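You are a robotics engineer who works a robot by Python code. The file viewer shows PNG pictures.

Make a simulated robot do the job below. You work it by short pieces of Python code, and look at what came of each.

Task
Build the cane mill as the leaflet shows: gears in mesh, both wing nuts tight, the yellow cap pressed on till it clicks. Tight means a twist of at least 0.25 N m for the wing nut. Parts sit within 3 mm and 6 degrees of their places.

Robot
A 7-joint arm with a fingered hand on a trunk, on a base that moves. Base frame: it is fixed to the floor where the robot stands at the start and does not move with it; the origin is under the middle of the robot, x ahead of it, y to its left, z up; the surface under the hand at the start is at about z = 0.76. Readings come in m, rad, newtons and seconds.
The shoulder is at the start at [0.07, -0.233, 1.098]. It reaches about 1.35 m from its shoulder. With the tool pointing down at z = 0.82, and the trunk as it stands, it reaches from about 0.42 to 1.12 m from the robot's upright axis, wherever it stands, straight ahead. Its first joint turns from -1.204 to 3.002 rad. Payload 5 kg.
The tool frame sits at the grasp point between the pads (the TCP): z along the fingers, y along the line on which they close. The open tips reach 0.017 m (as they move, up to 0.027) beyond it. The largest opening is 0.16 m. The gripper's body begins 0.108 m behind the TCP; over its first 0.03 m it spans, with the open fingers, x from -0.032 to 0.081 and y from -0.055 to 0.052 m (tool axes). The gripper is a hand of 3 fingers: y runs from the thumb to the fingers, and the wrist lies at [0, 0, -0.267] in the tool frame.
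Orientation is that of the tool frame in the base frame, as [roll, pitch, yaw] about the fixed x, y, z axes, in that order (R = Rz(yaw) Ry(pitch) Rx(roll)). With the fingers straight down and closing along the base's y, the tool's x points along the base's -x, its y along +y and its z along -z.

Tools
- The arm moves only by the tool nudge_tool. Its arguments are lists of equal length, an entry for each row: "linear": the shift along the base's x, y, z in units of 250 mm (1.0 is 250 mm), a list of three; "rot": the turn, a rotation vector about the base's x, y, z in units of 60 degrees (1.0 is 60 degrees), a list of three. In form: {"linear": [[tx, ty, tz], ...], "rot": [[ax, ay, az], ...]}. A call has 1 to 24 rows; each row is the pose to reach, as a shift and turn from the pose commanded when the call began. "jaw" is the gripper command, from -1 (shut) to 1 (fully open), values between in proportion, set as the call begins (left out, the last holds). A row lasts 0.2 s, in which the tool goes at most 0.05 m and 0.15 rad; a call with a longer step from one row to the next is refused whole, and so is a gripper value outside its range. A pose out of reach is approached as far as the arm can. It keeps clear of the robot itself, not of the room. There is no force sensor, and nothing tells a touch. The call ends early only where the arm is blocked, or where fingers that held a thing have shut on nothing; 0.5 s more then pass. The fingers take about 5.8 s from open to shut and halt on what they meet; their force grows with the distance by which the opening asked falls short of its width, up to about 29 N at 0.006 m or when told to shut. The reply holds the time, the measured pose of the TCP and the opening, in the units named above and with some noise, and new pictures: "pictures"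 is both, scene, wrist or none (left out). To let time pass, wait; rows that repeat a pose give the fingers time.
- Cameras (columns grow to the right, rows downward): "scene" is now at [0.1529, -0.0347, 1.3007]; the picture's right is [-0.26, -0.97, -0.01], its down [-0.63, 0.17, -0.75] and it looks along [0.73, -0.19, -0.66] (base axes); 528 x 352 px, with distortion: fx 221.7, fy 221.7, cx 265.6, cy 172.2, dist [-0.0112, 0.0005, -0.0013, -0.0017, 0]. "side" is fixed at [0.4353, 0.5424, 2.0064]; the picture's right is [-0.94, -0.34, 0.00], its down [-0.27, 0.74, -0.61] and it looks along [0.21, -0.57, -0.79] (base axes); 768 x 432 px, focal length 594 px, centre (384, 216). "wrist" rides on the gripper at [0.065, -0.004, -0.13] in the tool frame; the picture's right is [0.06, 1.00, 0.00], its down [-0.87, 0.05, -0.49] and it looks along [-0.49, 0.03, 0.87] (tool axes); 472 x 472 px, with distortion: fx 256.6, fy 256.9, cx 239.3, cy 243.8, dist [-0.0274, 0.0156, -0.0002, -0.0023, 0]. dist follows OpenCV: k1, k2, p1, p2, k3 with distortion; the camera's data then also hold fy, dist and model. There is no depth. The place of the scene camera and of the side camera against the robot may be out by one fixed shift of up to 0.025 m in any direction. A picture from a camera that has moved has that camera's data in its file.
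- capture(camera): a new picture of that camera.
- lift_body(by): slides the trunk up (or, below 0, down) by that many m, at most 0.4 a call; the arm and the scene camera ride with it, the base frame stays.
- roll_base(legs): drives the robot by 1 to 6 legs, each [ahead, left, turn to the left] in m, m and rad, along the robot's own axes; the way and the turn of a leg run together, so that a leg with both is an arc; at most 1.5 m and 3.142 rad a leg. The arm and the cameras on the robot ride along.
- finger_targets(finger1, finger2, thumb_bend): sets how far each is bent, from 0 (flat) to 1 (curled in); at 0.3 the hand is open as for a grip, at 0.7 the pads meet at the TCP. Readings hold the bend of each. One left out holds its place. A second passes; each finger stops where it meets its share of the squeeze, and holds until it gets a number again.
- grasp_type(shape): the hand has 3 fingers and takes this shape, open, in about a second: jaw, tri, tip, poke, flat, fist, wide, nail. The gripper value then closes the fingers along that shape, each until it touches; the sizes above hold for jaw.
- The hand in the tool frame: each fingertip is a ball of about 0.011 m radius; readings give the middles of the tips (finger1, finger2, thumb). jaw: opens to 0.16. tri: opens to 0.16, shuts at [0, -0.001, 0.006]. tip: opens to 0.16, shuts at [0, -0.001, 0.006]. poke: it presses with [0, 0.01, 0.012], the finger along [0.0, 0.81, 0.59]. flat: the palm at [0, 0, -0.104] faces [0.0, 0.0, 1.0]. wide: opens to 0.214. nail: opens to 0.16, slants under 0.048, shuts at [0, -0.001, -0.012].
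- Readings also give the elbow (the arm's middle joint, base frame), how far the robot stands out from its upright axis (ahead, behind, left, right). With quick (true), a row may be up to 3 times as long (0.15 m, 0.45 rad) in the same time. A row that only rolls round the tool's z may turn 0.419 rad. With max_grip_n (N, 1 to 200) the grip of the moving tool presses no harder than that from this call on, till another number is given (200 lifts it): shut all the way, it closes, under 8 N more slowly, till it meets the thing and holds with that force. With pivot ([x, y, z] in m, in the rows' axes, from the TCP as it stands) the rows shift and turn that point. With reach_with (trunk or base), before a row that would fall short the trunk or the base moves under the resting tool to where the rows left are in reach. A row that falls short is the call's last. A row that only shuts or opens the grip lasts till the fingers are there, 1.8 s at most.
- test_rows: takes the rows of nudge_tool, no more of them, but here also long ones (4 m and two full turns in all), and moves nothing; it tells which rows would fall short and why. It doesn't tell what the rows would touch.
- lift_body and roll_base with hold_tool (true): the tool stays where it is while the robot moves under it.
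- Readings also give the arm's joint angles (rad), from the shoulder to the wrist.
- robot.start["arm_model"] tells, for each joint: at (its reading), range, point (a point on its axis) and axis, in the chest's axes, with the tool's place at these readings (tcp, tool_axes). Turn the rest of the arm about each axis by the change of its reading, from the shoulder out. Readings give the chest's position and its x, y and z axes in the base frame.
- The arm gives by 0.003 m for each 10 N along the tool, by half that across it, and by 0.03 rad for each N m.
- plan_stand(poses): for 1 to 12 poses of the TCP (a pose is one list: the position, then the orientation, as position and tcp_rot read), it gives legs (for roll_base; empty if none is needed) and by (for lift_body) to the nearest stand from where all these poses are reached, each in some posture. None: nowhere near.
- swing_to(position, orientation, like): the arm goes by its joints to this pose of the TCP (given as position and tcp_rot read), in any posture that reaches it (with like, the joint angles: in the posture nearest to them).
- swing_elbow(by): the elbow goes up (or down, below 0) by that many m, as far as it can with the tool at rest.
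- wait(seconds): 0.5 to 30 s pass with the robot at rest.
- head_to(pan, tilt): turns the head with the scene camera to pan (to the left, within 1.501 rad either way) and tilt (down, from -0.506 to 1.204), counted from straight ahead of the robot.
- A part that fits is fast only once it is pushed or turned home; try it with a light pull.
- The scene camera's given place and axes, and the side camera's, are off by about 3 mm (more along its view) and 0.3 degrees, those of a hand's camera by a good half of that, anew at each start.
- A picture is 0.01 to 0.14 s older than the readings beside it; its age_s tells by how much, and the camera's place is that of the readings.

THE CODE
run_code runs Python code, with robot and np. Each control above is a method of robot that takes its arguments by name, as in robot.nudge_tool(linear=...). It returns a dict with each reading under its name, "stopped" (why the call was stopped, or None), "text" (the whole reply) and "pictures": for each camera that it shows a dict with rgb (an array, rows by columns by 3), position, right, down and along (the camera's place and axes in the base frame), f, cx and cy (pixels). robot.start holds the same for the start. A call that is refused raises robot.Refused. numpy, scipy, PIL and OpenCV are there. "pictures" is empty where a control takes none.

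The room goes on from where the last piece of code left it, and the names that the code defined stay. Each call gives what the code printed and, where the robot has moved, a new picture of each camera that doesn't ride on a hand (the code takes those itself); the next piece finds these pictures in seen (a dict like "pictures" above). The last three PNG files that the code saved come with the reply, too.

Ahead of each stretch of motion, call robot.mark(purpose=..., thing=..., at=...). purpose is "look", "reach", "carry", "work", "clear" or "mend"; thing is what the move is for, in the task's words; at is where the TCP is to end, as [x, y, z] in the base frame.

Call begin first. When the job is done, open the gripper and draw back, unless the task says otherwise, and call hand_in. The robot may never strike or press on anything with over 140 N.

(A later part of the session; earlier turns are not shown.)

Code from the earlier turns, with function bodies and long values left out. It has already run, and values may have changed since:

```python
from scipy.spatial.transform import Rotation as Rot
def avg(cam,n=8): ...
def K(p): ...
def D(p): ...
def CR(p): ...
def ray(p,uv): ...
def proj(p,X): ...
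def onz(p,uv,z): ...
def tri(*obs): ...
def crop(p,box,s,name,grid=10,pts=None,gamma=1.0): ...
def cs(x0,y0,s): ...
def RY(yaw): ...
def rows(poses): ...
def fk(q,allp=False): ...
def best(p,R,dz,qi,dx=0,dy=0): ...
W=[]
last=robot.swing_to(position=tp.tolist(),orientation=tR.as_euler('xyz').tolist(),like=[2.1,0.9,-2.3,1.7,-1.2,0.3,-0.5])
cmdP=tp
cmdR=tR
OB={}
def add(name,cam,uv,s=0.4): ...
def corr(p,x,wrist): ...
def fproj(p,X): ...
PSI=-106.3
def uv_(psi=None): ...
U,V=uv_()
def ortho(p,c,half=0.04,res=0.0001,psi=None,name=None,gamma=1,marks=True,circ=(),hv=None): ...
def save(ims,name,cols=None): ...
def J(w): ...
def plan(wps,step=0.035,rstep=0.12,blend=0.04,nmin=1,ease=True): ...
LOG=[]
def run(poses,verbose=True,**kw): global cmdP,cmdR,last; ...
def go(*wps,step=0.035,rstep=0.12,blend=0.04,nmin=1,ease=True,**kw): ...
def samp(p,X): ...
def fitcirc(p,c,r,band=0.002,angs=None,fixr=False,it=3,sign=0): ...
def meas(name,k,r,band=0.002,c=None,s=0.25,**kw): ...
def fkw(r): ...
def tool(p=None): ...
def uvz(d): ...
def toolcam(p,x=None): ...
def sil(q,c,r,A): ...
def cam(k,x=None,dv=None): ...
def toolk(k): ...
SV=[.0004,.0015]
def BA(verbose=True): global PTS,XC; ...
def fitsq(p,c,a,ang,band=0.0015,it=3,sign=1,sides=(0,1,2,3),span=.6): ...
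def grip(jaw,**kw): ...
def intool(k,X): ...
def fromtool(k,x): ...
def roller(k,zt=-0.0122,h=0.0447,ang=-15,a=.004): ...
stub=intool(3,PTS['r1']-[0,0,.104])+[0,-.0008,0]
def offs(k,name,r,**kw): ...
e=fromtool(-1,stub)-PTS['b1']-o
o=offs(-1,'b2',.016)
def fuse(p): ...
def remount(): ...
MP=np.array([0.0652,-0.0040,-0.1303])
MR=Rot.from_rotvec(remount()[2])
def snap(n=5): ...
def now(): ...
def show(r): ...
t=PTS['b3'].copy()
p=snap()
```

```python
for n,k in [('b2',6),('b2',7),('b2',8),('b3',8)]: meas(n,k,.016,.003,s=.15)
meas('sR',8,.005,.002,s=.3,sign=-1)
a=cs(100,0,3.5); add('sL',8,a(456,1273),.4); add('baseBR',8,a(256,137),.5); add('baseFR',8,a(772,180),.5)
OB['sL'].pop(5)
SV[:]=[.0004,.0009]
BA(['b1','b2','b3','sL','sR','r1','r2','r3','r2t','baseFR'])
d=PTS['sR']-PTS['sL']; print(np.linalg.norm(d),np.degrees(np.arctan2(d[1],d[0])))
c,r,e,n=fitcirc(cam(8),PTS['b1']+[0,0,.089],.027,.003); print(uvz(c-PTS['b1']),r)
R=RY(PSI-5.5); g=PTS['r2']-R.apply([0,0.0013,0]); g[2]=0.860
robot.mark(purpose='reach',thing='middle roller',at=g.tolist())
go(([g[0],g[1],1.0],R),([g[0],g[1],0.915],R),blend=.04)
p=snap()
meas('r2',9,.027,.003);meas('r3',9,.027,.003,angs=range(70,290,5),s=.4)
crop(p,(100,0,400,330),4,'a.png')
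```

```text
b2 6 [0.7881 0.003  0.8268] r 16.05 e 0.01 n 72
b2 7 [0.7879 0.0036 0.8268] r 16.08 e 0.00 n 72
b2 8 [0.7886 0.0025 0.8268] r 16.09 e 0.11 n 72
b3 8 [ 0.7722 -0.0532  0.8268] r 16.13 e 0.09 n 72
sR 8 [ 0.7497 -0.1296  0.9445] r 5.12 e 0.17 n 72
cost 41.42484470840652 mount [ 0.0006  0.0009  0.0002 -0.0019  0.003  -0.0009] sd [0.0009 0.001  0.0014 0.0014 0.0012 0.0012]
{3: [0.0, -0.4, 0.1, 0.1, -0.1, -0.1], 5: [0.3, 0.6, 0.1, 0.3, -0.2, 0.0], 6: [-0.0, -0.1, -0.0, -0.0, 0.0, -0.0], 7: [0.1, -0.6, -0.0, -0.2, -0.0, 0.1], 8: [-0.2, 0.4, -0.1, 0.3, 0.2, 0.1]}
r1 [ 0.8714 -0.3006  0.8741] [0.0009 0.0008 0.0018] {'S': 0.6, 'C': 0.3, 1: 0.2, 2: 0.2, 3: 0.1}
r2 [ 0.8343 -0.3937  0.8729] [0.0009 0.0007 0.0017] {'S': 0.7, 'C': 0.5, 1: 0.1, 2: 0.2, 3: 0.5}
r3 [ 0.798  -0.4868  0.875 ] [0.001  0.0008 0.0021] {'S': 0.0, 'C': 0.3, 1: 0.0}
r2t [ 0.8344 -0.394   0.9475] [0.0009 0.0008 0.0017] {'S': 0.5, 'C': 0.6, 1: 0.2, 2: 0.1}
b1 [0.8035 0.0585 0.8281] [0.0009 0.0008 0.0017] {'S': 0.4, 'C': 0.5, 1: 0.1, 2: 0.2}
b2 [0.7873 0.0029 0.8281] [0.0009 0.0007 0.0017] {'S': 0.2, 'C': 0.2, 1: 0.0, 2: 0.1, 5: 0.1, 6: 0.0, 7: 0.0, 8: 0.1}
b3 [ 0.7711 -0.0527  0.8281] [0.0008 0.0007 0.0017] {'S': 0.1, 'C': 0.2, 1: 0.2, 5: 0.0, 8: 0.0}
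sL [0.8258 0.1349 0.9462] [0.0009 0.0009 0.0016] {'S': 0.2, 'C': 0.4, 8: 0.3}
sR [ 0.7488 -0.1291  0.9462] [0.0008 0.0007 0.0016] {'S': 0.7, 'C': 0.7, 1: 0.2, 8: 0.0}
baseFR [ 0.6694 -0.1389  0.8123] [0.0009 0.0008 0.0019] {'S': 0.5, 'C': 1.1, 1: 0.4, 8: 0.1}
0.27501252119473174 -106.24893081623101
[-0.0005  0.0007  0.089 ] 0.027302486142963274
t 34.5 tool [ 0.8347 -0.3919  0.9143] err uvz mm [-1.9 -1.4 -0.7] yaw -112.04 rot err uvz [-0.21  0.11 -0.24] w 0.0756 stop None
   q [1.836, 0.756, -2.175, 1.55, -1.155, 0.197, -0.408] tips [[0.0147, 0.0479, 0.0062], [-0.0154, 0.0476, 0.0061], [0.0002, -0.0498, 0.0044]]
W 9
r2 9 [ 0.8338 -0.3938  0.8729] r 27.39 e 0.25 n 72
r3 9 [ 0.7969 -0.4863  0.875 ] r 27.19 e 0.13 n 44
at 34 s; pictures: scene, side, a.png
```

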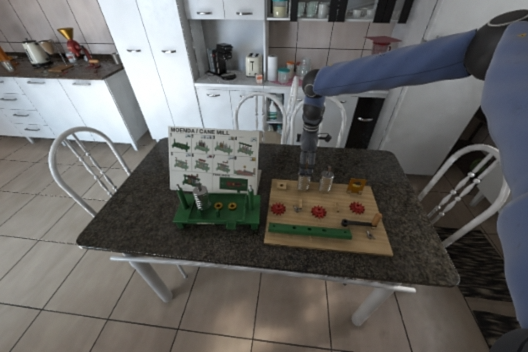

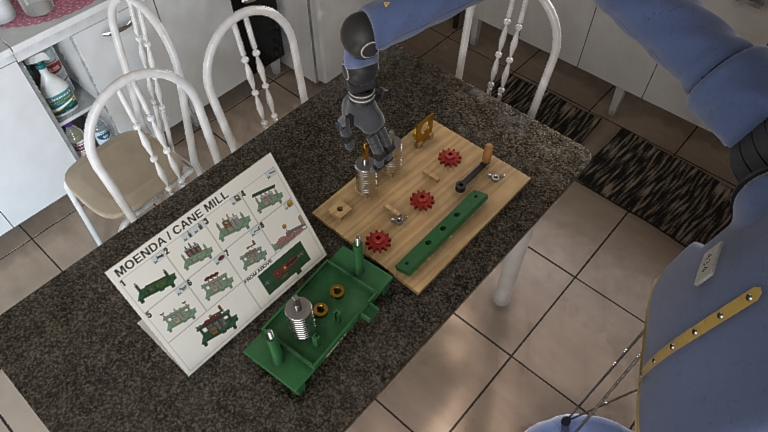

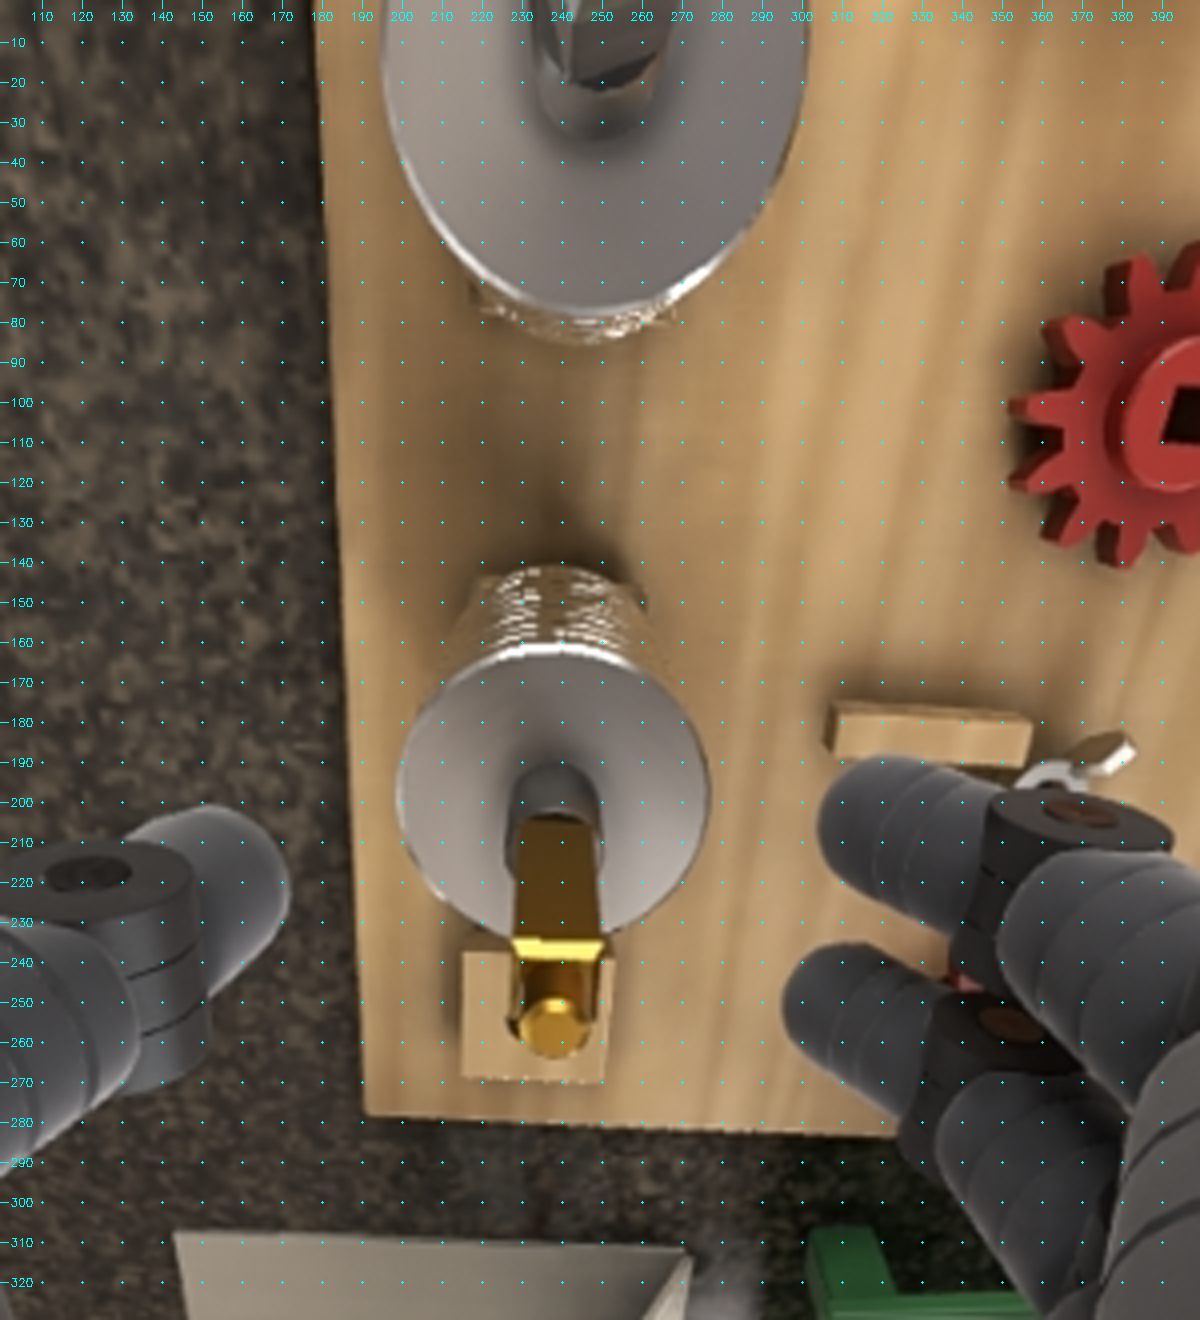

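```python
g[2]=0.861
go((g+0.0008*U+0.0003*V,None),step=0.025)
p=snap(); c,r,e,n=fitcirc(cam(-1),[*PTS['r2'][:2],.8738],.027,.003); print(c,r,intool(-1,c)); 
c,r,e,n=fitcirc(cam(3),[*PTS['r1'][:2],.8738],.027,.003); print(c,r,intool(3,c))
```

```text
t 35.6 tool [ 0.8355 -0.3955  0.8603] err uvz mm [ 0.5  0.1 -0.7] yaw -112.02 rot err uvz [-0.25  0.04 -0.22] w 0.0756 stop None
   q [1.761, 0.747, -2.175, 1.515, -1.105, 0.161, -0.424] tips [[0.0147, 0.0479, 0.0062], [-0.0154, 0.0476, 0.0061], [0.0002, -0.0498, 0.0044]]
W 10
[ 0.8336 -0.3944  0.8738] 0.02724508704914572 [-0.0003  0.0022 -0.0135]
[ 0.8711 -0.3011  0.8738] 0.027515726534567755 [ 0.0021  0.0028 -0.0128]
at 36 s; pictures: scene, side
```

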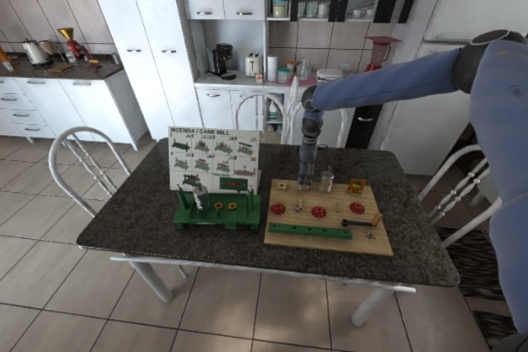

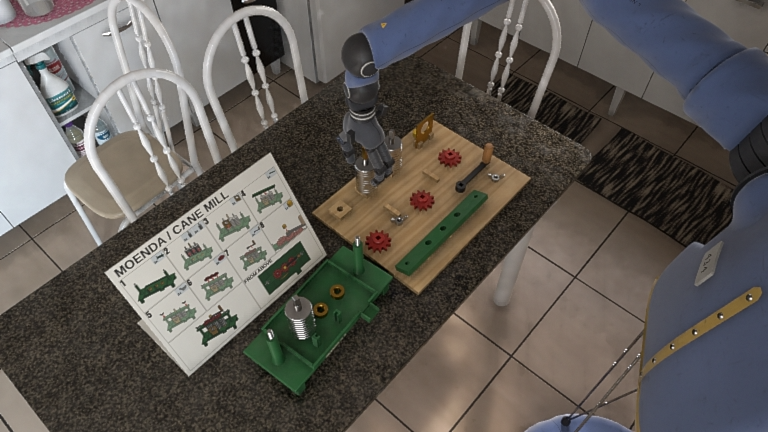

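```python
grip(-1); snap()
R=RY(PSI); t=PTS['b2']-R.apply([0.0,0.0018,0])+0.005*U; t[2]=0.928
robot.mark(purpose='carry',thing='middle roller',at=[t[0],t[1],0.903])
go((cmdP+[0,0,0.085],None),([0.825,-0.11,1.0],RY(-108)),(t+[0,0,.03]+0.008*U,R),(t,R),step=0.035,blend=0.04)
p=snap()
save([crop(W[k],(170,30,320,380),3.6,None) for k in (10,11,12)],'a.png')
o=offs(-1,'b3',.016)
```

```text
t 38.0 tool [ 0.8368 -0.3957  0.8593] err uvz mm [ 0.3  1.4 -1.7] yaw -111.99 rot err uvz [-0.22  0.15 -0.18] w 0.0467 stop None
   q [1.759, 0.747, -2.175, 1.513, -1.103, 0.161, -0.424] tips [[0.0148, 0.0353, 0.0058], [-0.0152, 0.0342, 0.0059], [0.0, -0.0335, 0.0037]]
W 11
t 42.4 tool [ 0.7898 -0.0031  0.9279] err uvz mm [ 0.1  2.3 -0.1] yaw -106.43 rot err uvz [-0.07  0.01 -0.13] w 0.0467 stop None
   q [1.773, 0.293, -2.002, 1.627, -1.19, 0.169, 0.042] tips [[0.0148, 0.0353, 0.0058], [-0.0152, 0.0342, 0.0059], [0.0, -0.0335, 0.0037]]
W 12
b3 seen-model uvz [0.5667 0.4176 0.    ] r 0.016027701617480877 0.009728715434585353
at 42 s; pictures: scene, side, a.png
```

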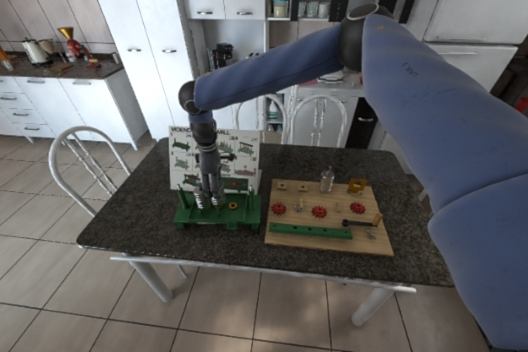

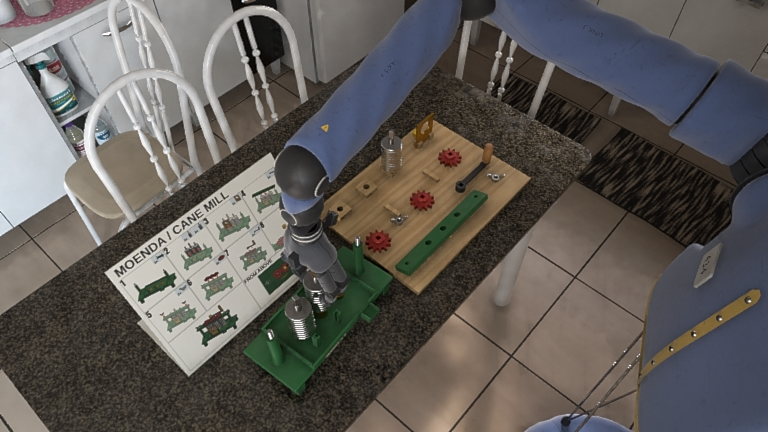

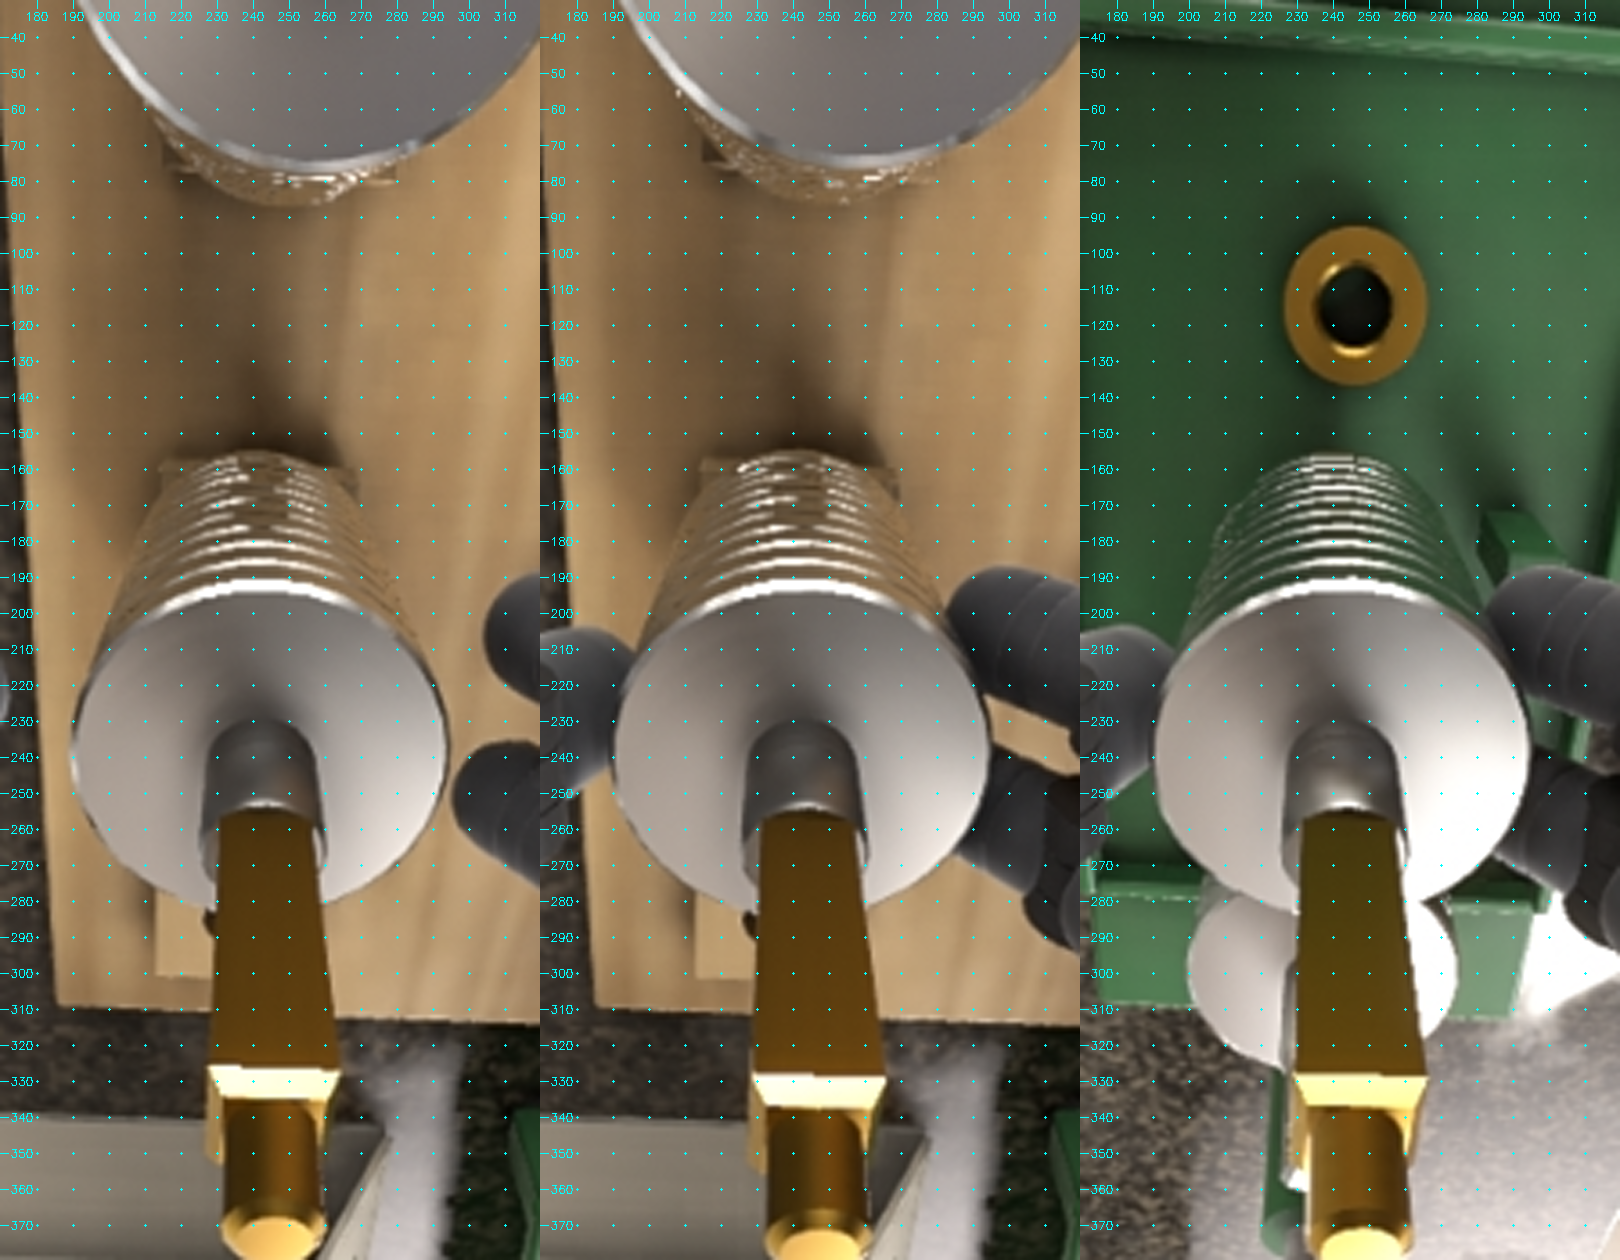

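```python
c,r,e,n=fitcirc(cam(10),[*PTS['r2'][:2],.8738],.027,.003)
stub=intool(10,c-[0,0,.104])+[-.0002,0,0]; print(stub)
# cross-check with the seated first roller (W7)
c7,r,e,n=fitcirc(cam(7),fromtool(7,[.001,.0015,-.0128]),.027,.003); o7=offs(7,'b2',.016); print('seated r1 disc vs b1',uvz(c7-PTS['b1']-o7)*1e3)
e=fromtool(-1,stub)-PTS['b2']-o; print(uvz(e)*1e3)
go((cmdP-e+[0,0,0.003]+0.0005*V,None),step=0.01)
p=snap(); o=offs(-1,'b3',.016); e=fromtool(-1,stub)-PTS['b2']-o; print(uvz(e)*1e3)
```

```text
[-0.0005  0.0018  0.0905]
b2 seen-model uvz [-0.034  -0.0206  0.    ] r 0.016027147671535364 0.007172370492894778
seated r1 disc vs b1 [-0.6323 -0.0362 87.8606]
[4.0161 1.7645 9.358 ]
t 43.2 tool [0.789  0.0019 0.9212] err uvz mm [-0.5  1.3 -0.4] yaw -106.53 rot err uvz [-0.09  0.04 -0.23] w 0.0467 stop None
   q [1.765, 0.284, -2.002, 1.621, -1.187, 0.162, 0.047] tips [[0.0148, 0.0353, 0.0058], [-0.0152, 0.0342, 0.0059], [0.0, -0.0335, 0.0037]]
W 13
b3 seen-model uvz [0.4074 0.4409 0.    ] r 0.01600975735944566 0.002737224447093775
[-0.4952 -0.5187  2.6476]
at 43 s; pictures: scene, side
```

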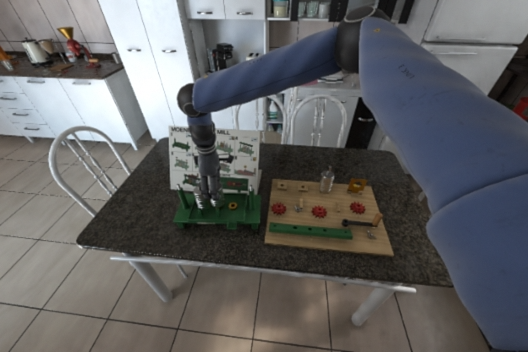

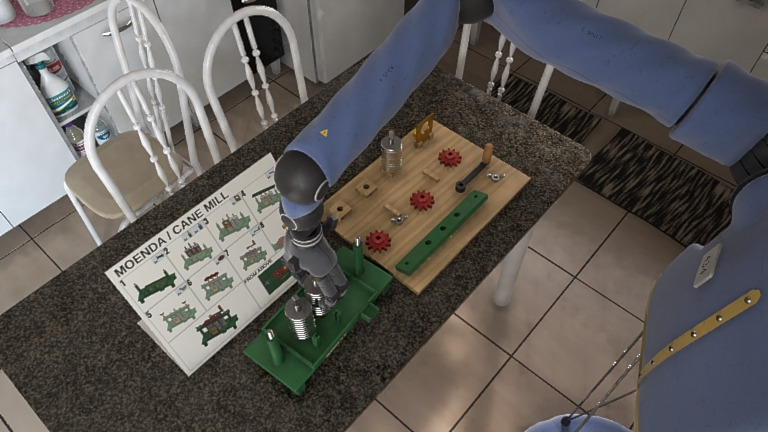

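```python
t=cmdP+0.0004*U+0.0008*V; t[2]=0.9015
go((t+[0,0,.017],None),(t,None),step=0.006,blend=.002)
p=snap(); o=offs(-1,'b3',.016); e=fromtool(-1,stub)-PTS['b2']-o; print(uvz(e)*1e3)
save([crop(W[k],(170,60,320,380),3.6,None) for k in (13,14)],'a.png')
```

```text
t 44.5 tool [0.7884 0.0013 0.9021] err uvz mm [-0.1  0.1  0.6] yaw -106.56 rot err uvz [-0.04  0.09 -0.26] w 0.0467 stop None
   q [1.74, 0.284, -2.011, 1.613, -1.173, 0.141, 0.04] tips [[0.0148, 0.0353, 0.0058], [-0.0152, 0.0342, 0.0059], [0.0, -0.0335, 0.0037]]
W 14
b3 seen-model uvz [-0.0534 -0.3636  0.    ] r 0.016030559245795144 0.09591492587260851
[  0.6837  -0.0182 -16.5178]
at 45 s; pictures: scene, side, a.png
```

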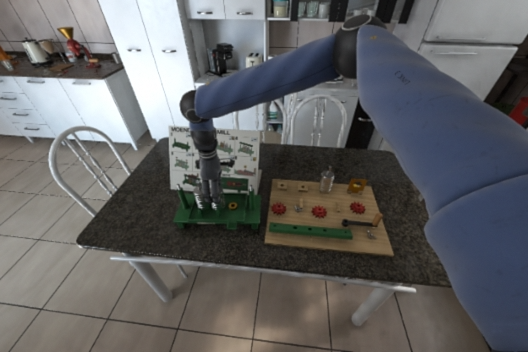

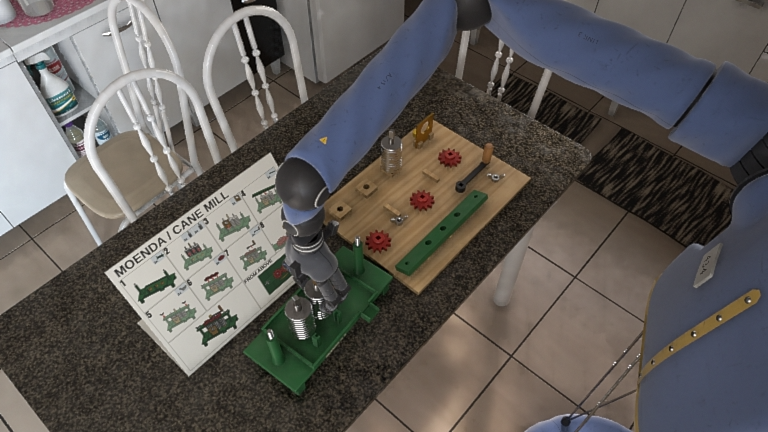

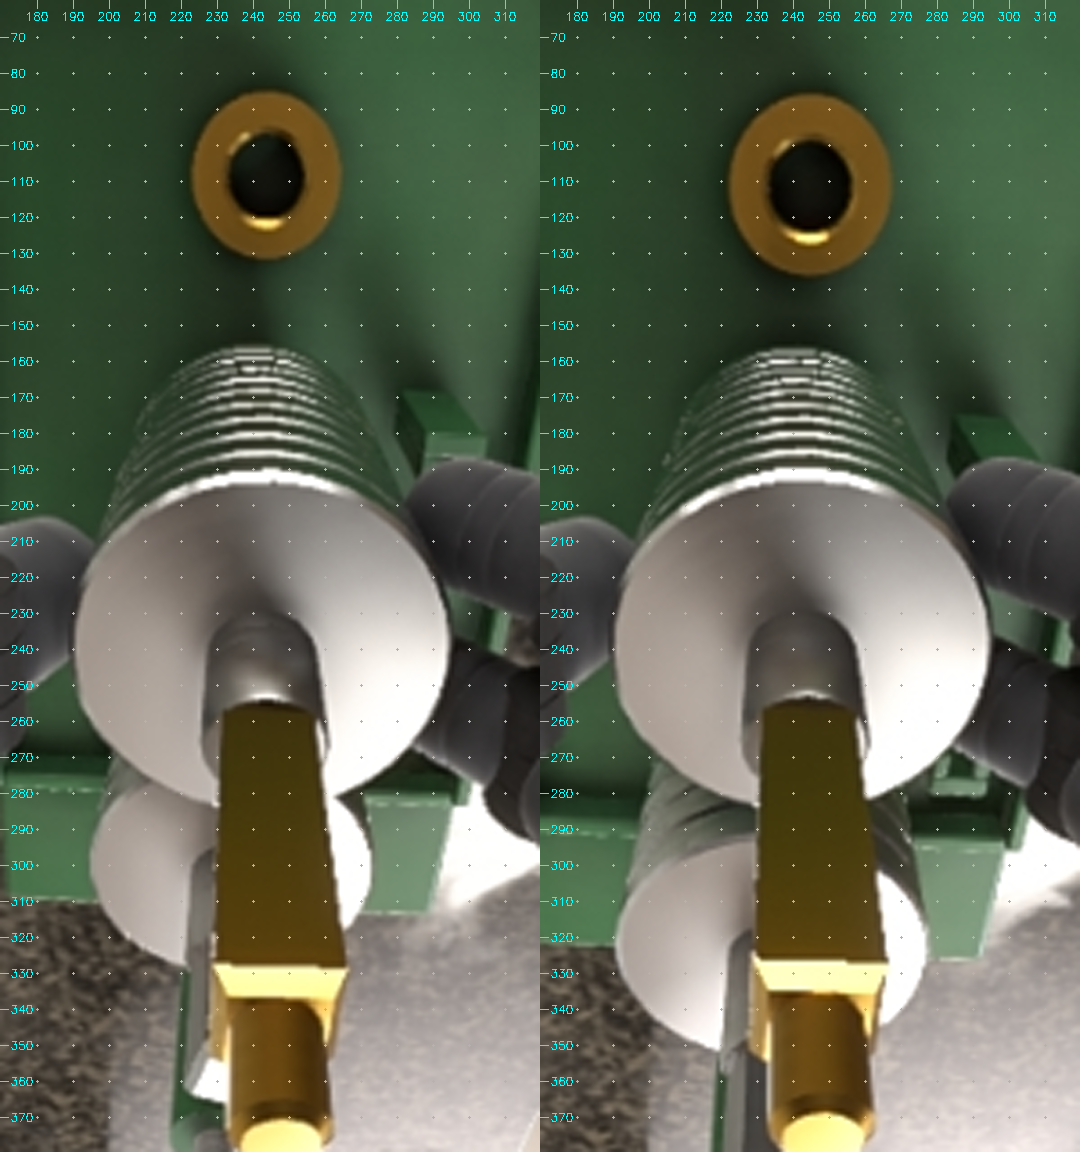

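```python
for k in (12,13,14): meas('b3',k,.016,.003,s=.15)
robot.mark(purpose='clear',thing='middle roller',at=(cmdP+[0,0,.09]).tolist())
grip(J(0.076))
R=RY(PSI-2); g=np.array([0.7971,-0.4866,0.861])-R.apply([0,0.0016,0])
robot.mark(purpose='reach',thing='second side roller',at=g.tolist())
go((cmdP+[0,0,.1],None),([g[0],g[1],0.985],R),([g[0],g[1],0.915],R),blend=.04)
p=snap()
c,r=meas('r3',15,.027,.003,c=[0.7971,-0.4866,.8738]); print(intool(-1,c))
crop(p,(100,0,472,330),3.5,'a.png')
ortho(cam(-1),c+[0,0,.0435],0.012,0.00004,name='b.png');
```

```text
b3 12 [ 0.7714 -0.0533  0.8281] r 16.03 e 0.01 n 72
b3 13 [ 0.7714 -0.0532  0.8281] r 16.01 e 0.00 n 72
b3 14 [ 0.7708 -0.0525  0.8281] r 16.03 e 0.10 n 72
t 46.0 tool [0.7894 0.0009 0.9012] err uvz mm [-0.   1.2 -0.3] yaw -106.52 rot err uvz [-0.13  0.05 -0.22] w 0.0753 stop None
   q [1.738, 0.283, -2.011, 1.609, -1.173, 0.143, 0.037] tips [[0.0145, 0.0479, 0.0064], [-0.0148, 0.0483, 0.0056], [-0.0001, -0.0501, 0.0047]]
t 50.8 tool [ 0.7971 -0.4841  0.9168] err uvz mm [-2.5 -2.3  1.8] yaw -108.23 rot err uvz [-0.1  -0.11  0.07] w 0.0754 stop None
   q [1.881, 0.894, -2.22, 1.588, -1.166, 0.18, -0.583] tips [[0.0145, 0.0479, 0.0064], [-0.0148, 0.0483, 0.0056], [-0.0001, -0.0501, 0.0047]]
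W 15
r3 15 [ 0.797  -0.4871  0.8738] r 27.42 e 0.25 n 72
[ 0.0028 -0.001   0.043 ]
at 51 s; pictures: scene, side, a.png, b.png
```

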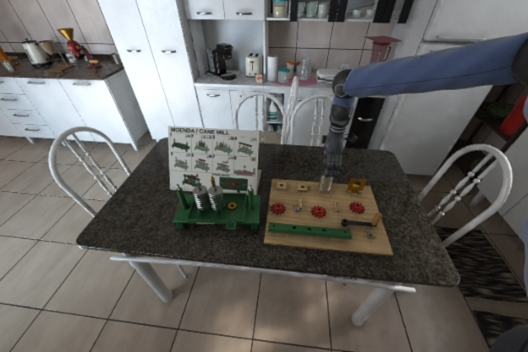

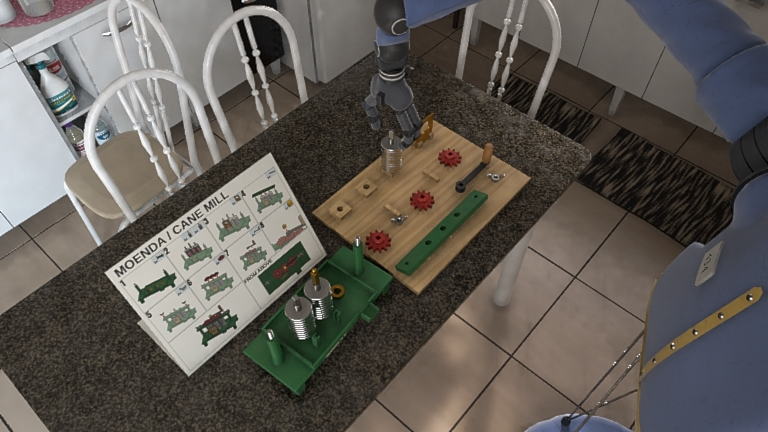

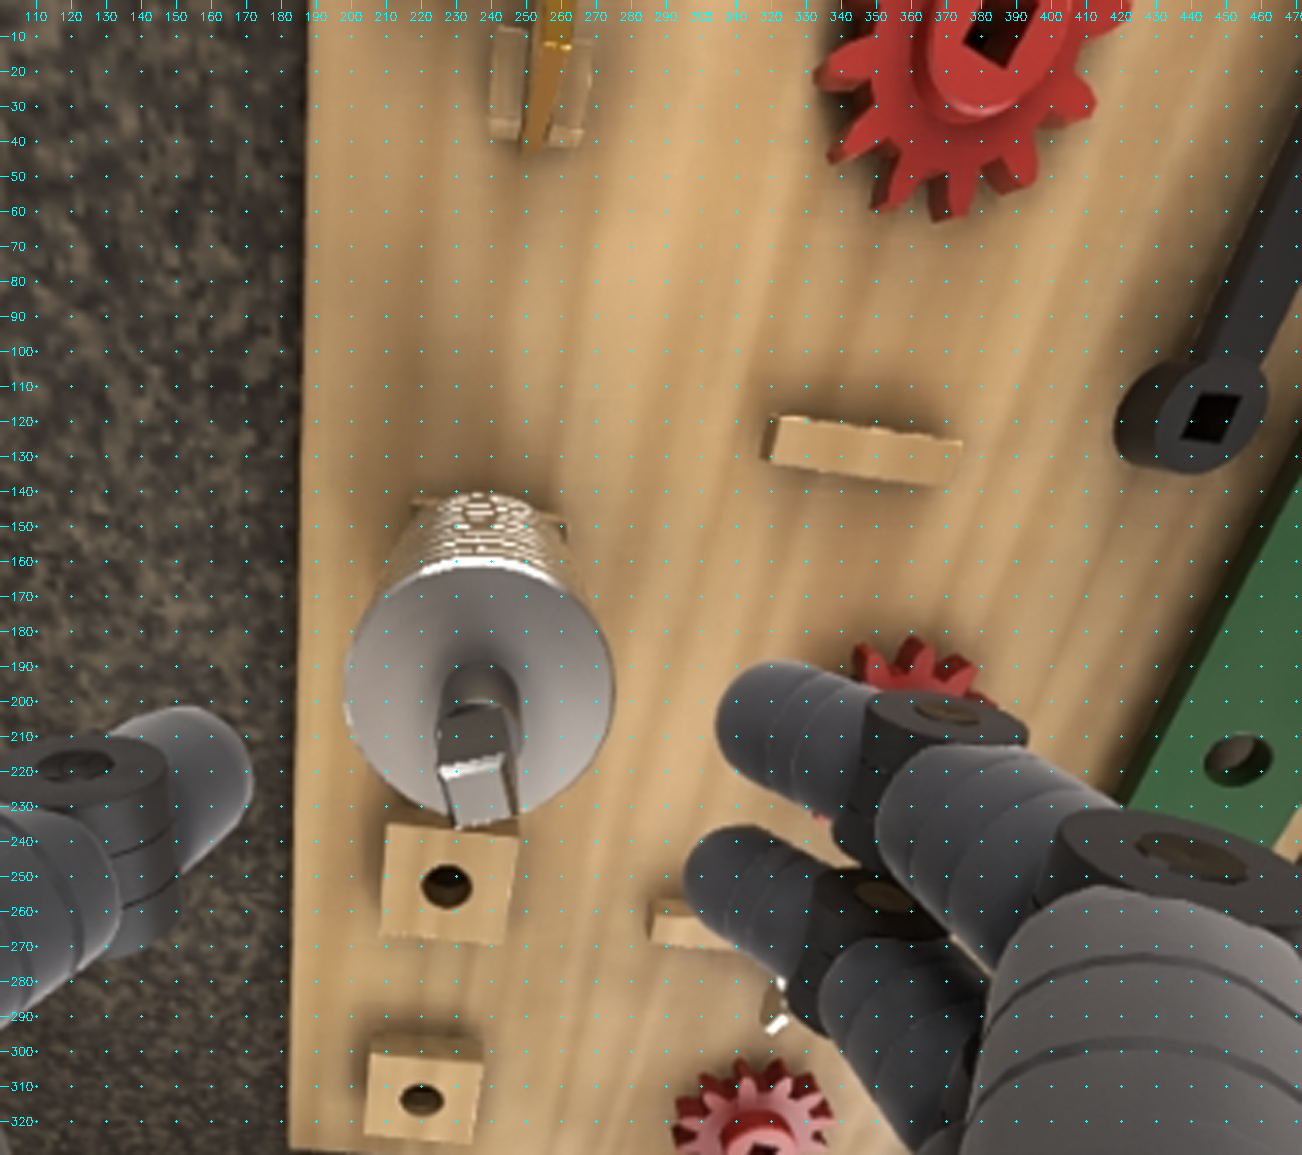

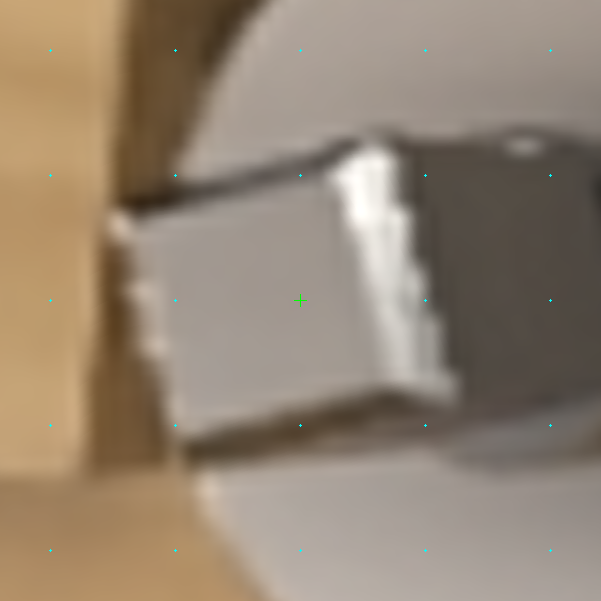

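```python
R=RY(PSI-.3); g=np.array([0.7970,-0.4869,0.861])-R.apply([0,0.0016,0])
go((g,R),step=0.025)
p=snap(); c,r,e,n=fitcirc(cam(-1),[.797,-.487,.8738],.027,.003); print(c,r,intool(-1,c))
```

```text
t 52.0 tool [ 0.7973 -0.4873  0.8613] err uvz mm [ 0.3 -1.2  0.3] yaw -106.41 rot err uvz [0.03 0.09 0.19] w 0.0754 stop None
   q [1.766, 0.901, -2.162, 1.55, -1.134, 0.124, -0.642] tips [[0.0145, 0.0479, 0.0064], [-0.0148, 0.0483, 0.0056], [-0.0001, -0.0501, 0.0047]]
W 16
[ 0.7969 -0.4875  0.8738] 0.02718266377292717 [ 0.0002  0.0003 -0.0125]
at 52 s; pictures: scene, side
```

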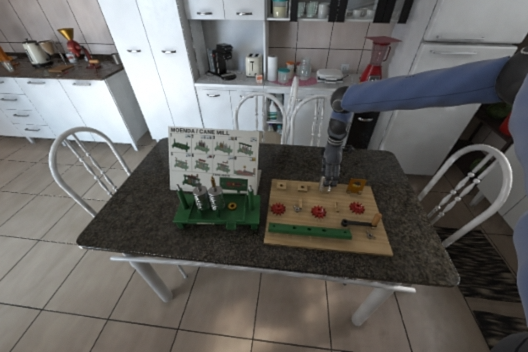

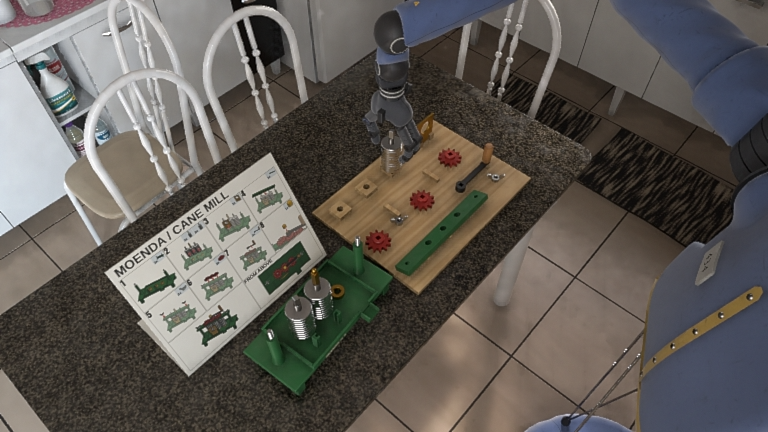

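```python
stub=intool(16,c-[0,0,.104])
grip(-1); snap()
R=RY(PSI); t=PTS['b3']-R.apply([0.0,0.0005,0])+0.005*U; t[2]=0.929
robot.mark(purpose='carry',thing='second side roller',at=[t[0],t[1],0.903])
h=t+0.008*U; h[2]=1.055
go((cmdP+[0,0,0.08],None),(h+0.15*U,R),(h,R),(t,R),step=0.035,blend=0.035)
p=snap()
save([crop(W[k],(170,0,320,380),3.4,None) for k in (16,17,18)],'a.png')
```

```text
t 54.6 tool [ 0.7969 -0.4869  0.8609] err uvz mm [-0.  -1.7 -0.1] yaw -106.41 rot err uvz [0.05 0.11 0.19] w 0.0463 stop None
   q [1.766, 0.901, -2.162, 1.553, -1.134, 0.122, -0.641] tips [[0.0148, 0.0338, 0.0063], [-0.0148, 0.0322, 0.0059], [0.0005, -0.0347, 0.0039]]
W 17
t 59.2 tool [ 0.7715 -0.0556  0.93  ] err uvz mm [-2.3  0.7  1. ] yaw -106.51 rot err uvz [ 0.02  0.09 -0.21] w 0.0461 stop None
   q [1.813, 0.379, -2.053, 1.726, -1.152, 0.157, 0.044] tips [[0.0148, 0.0338, 0.0063], [-0.0148, 0.0322, 0.0059], [0.0005, -0.0347, 0.0039]]
W 18
at 59 s; pictures: scene, side, a.png
```

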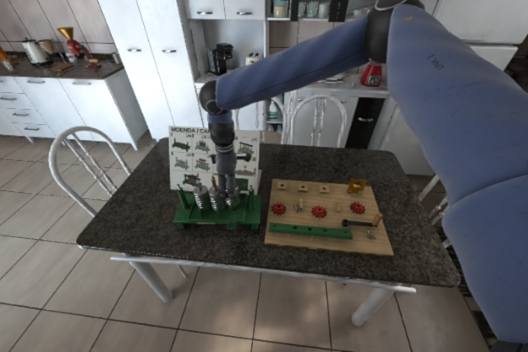

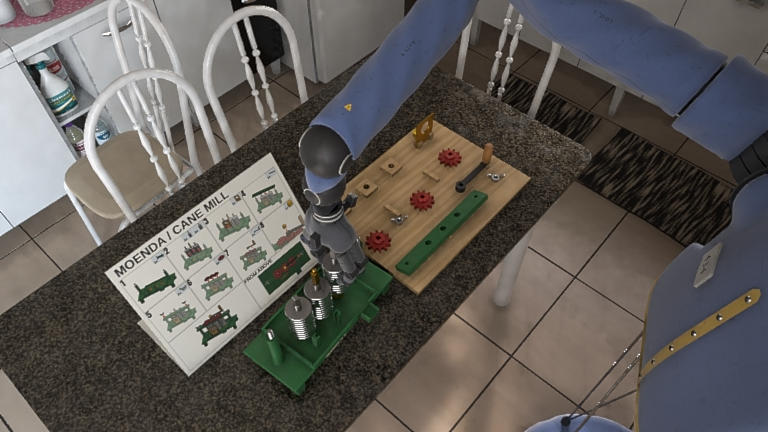

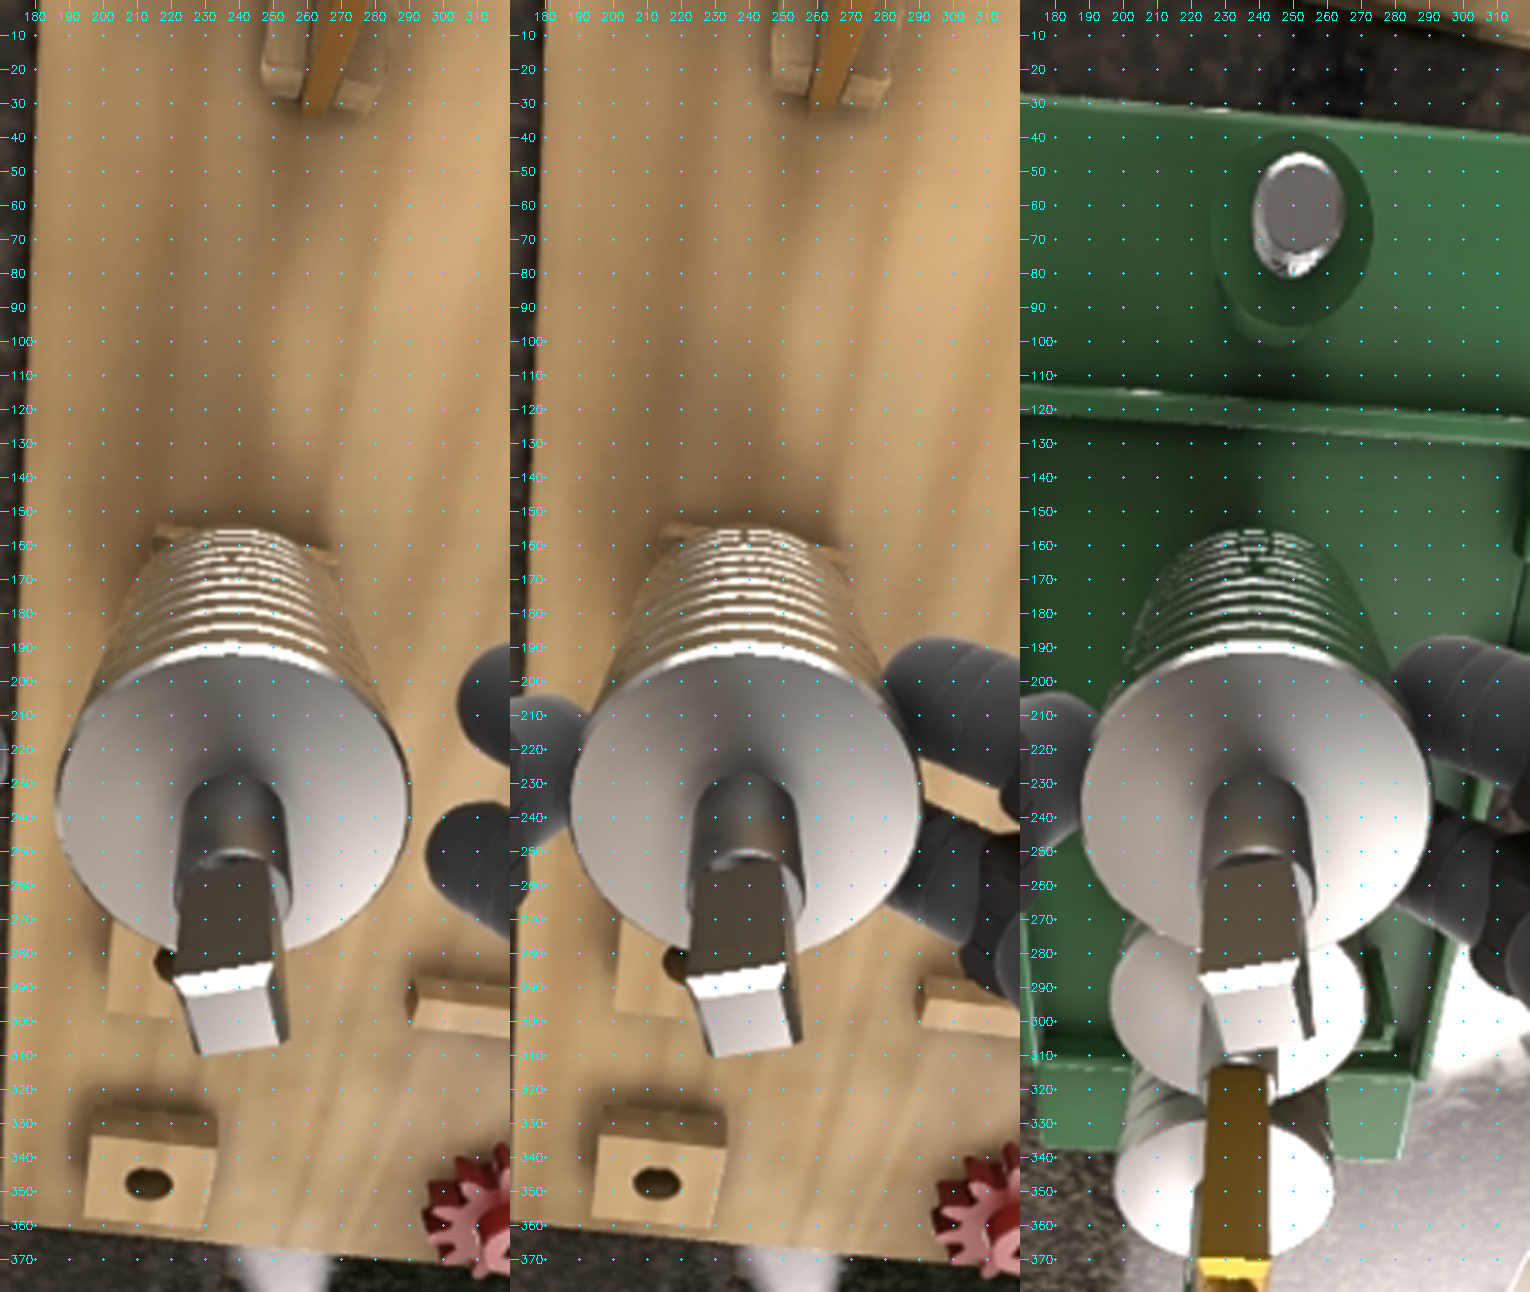

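```python
stub=stub+[0,.0004,0]
def offs(k,name,r,band=.003,**kw):
    c,r,e,n=fitcirc(cam(k),PTS[name],r,band,**kw); print(name,'seen-model uvz',uvz(c-PTS[name])*1e3,'r %.2f e %.2f'%(r*1e3,e)); return c-PTS[name]
o=offs(-1,'sR',.0048,.0012,sign=-1); e=fromtool(-1,stub)-PTS['b3']-o; print(uvz(e)*1e3)
R=RY(PSI); t=PTS['b3']-R.apply(stub)+[0,0,.003]+0.0003*U
go((t,R),step=0.01)
p=snap(); o=offs(-1,'sR',.0048,.0012,sign=-1); e=fromtool(-1,stub)-PTS['b3']-o; print(uvz(e)*1e3)
save([ortho(cam(k),PTS['sR'],0.012,0.00005,circ=[.004,.005]) for k in (8,18,19)],'a.png')
```

```text
sR seen-model uvz [-0.1861  0.1901  0.    ] r 4.99 e 0.09
[ 3.1094  0.3075 10.4332]
t 60.1 tool [ 0.7729 -0.0524  0.9242] err uvz mm [-0.7  0.9  1.6] yaw -106.44 rot err uvz [ 0.04  0.11 -0.14] w 0.0461 stop None
   q [1.805, 0.372, -2.054, 1.717, -1.148, 0.152, 0.044] tips [[0.0148, 0.0338, 0.0063], [-0.0148, 0.0322, 0.0059], [0.0005, -0.0347, 0.0039]]
W 19
sR seen-model uvz [0.377  0.0177 0.    ] r 4.97 e 0.04
[-0.9117  0.9247  4.5906]
at 60 s; pictures: scene, side, a.png
```

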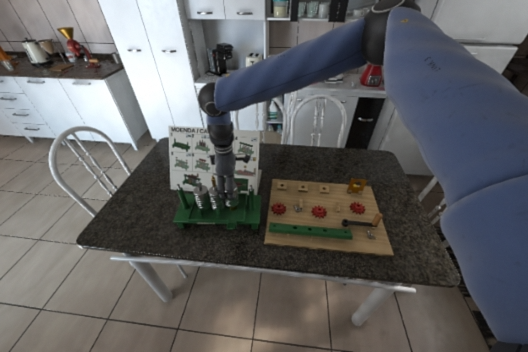

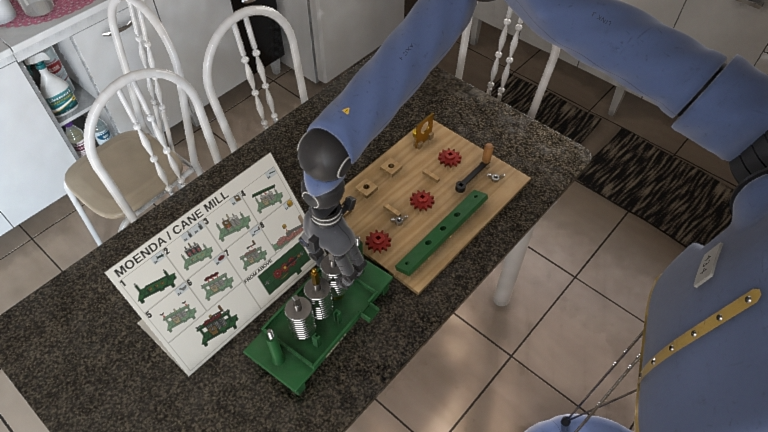

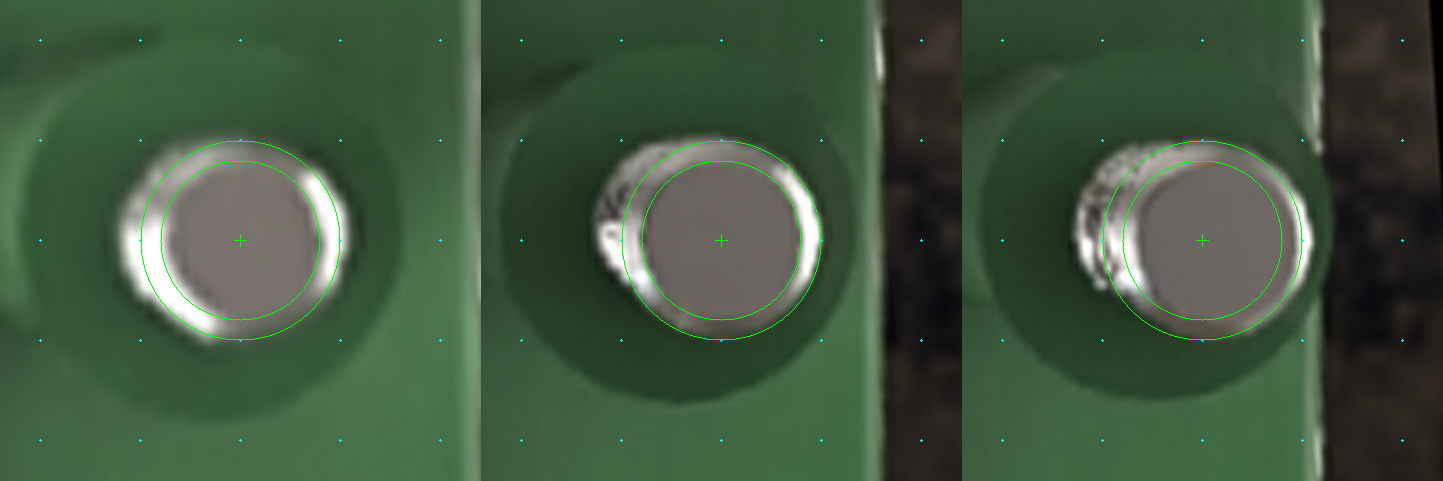

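```python
t=cmdP+0.0003*U-0.0004*V; t[2]=0.9025
go((t+[0,0,.017],None),(t,None),step=0.006,blend=.002)
p=snap(); o=offs(-1,'sR',.0048,.0012,sign=-1); e=fromtool(-1,stub)-PTS['b3']-o; print(uvz(e)*1e3)
save([crop(W[k],(170,30,320,400),3.4,None) for k in (19,20)],'a.png')
```

```text
t 61.4 tool [ 0.7715 -0.0534  0.9048] err uvz mm [0.4 0.3 2.3] yaw -106.50 rot err uvz [ 0.06  0.1  -0.2 ] w 0.0463 stop None
   q [1.778, 0.368, -2.061, 1.709, -1.136, 0.131, 0.038] tips [[0.0148, 0.0338, 0.0063], [-0.0148, 0.0322, 0.0059], [0.0005, -0.0347, 0.0039]]
W 20
sR seen-model uvz [ 1.0727 -0.3607  0.    ] r 4.95 e 0.08
[ -0.2362   0.3229 -14.7667]
at 61 s; pictures: scene, side, a.png
```

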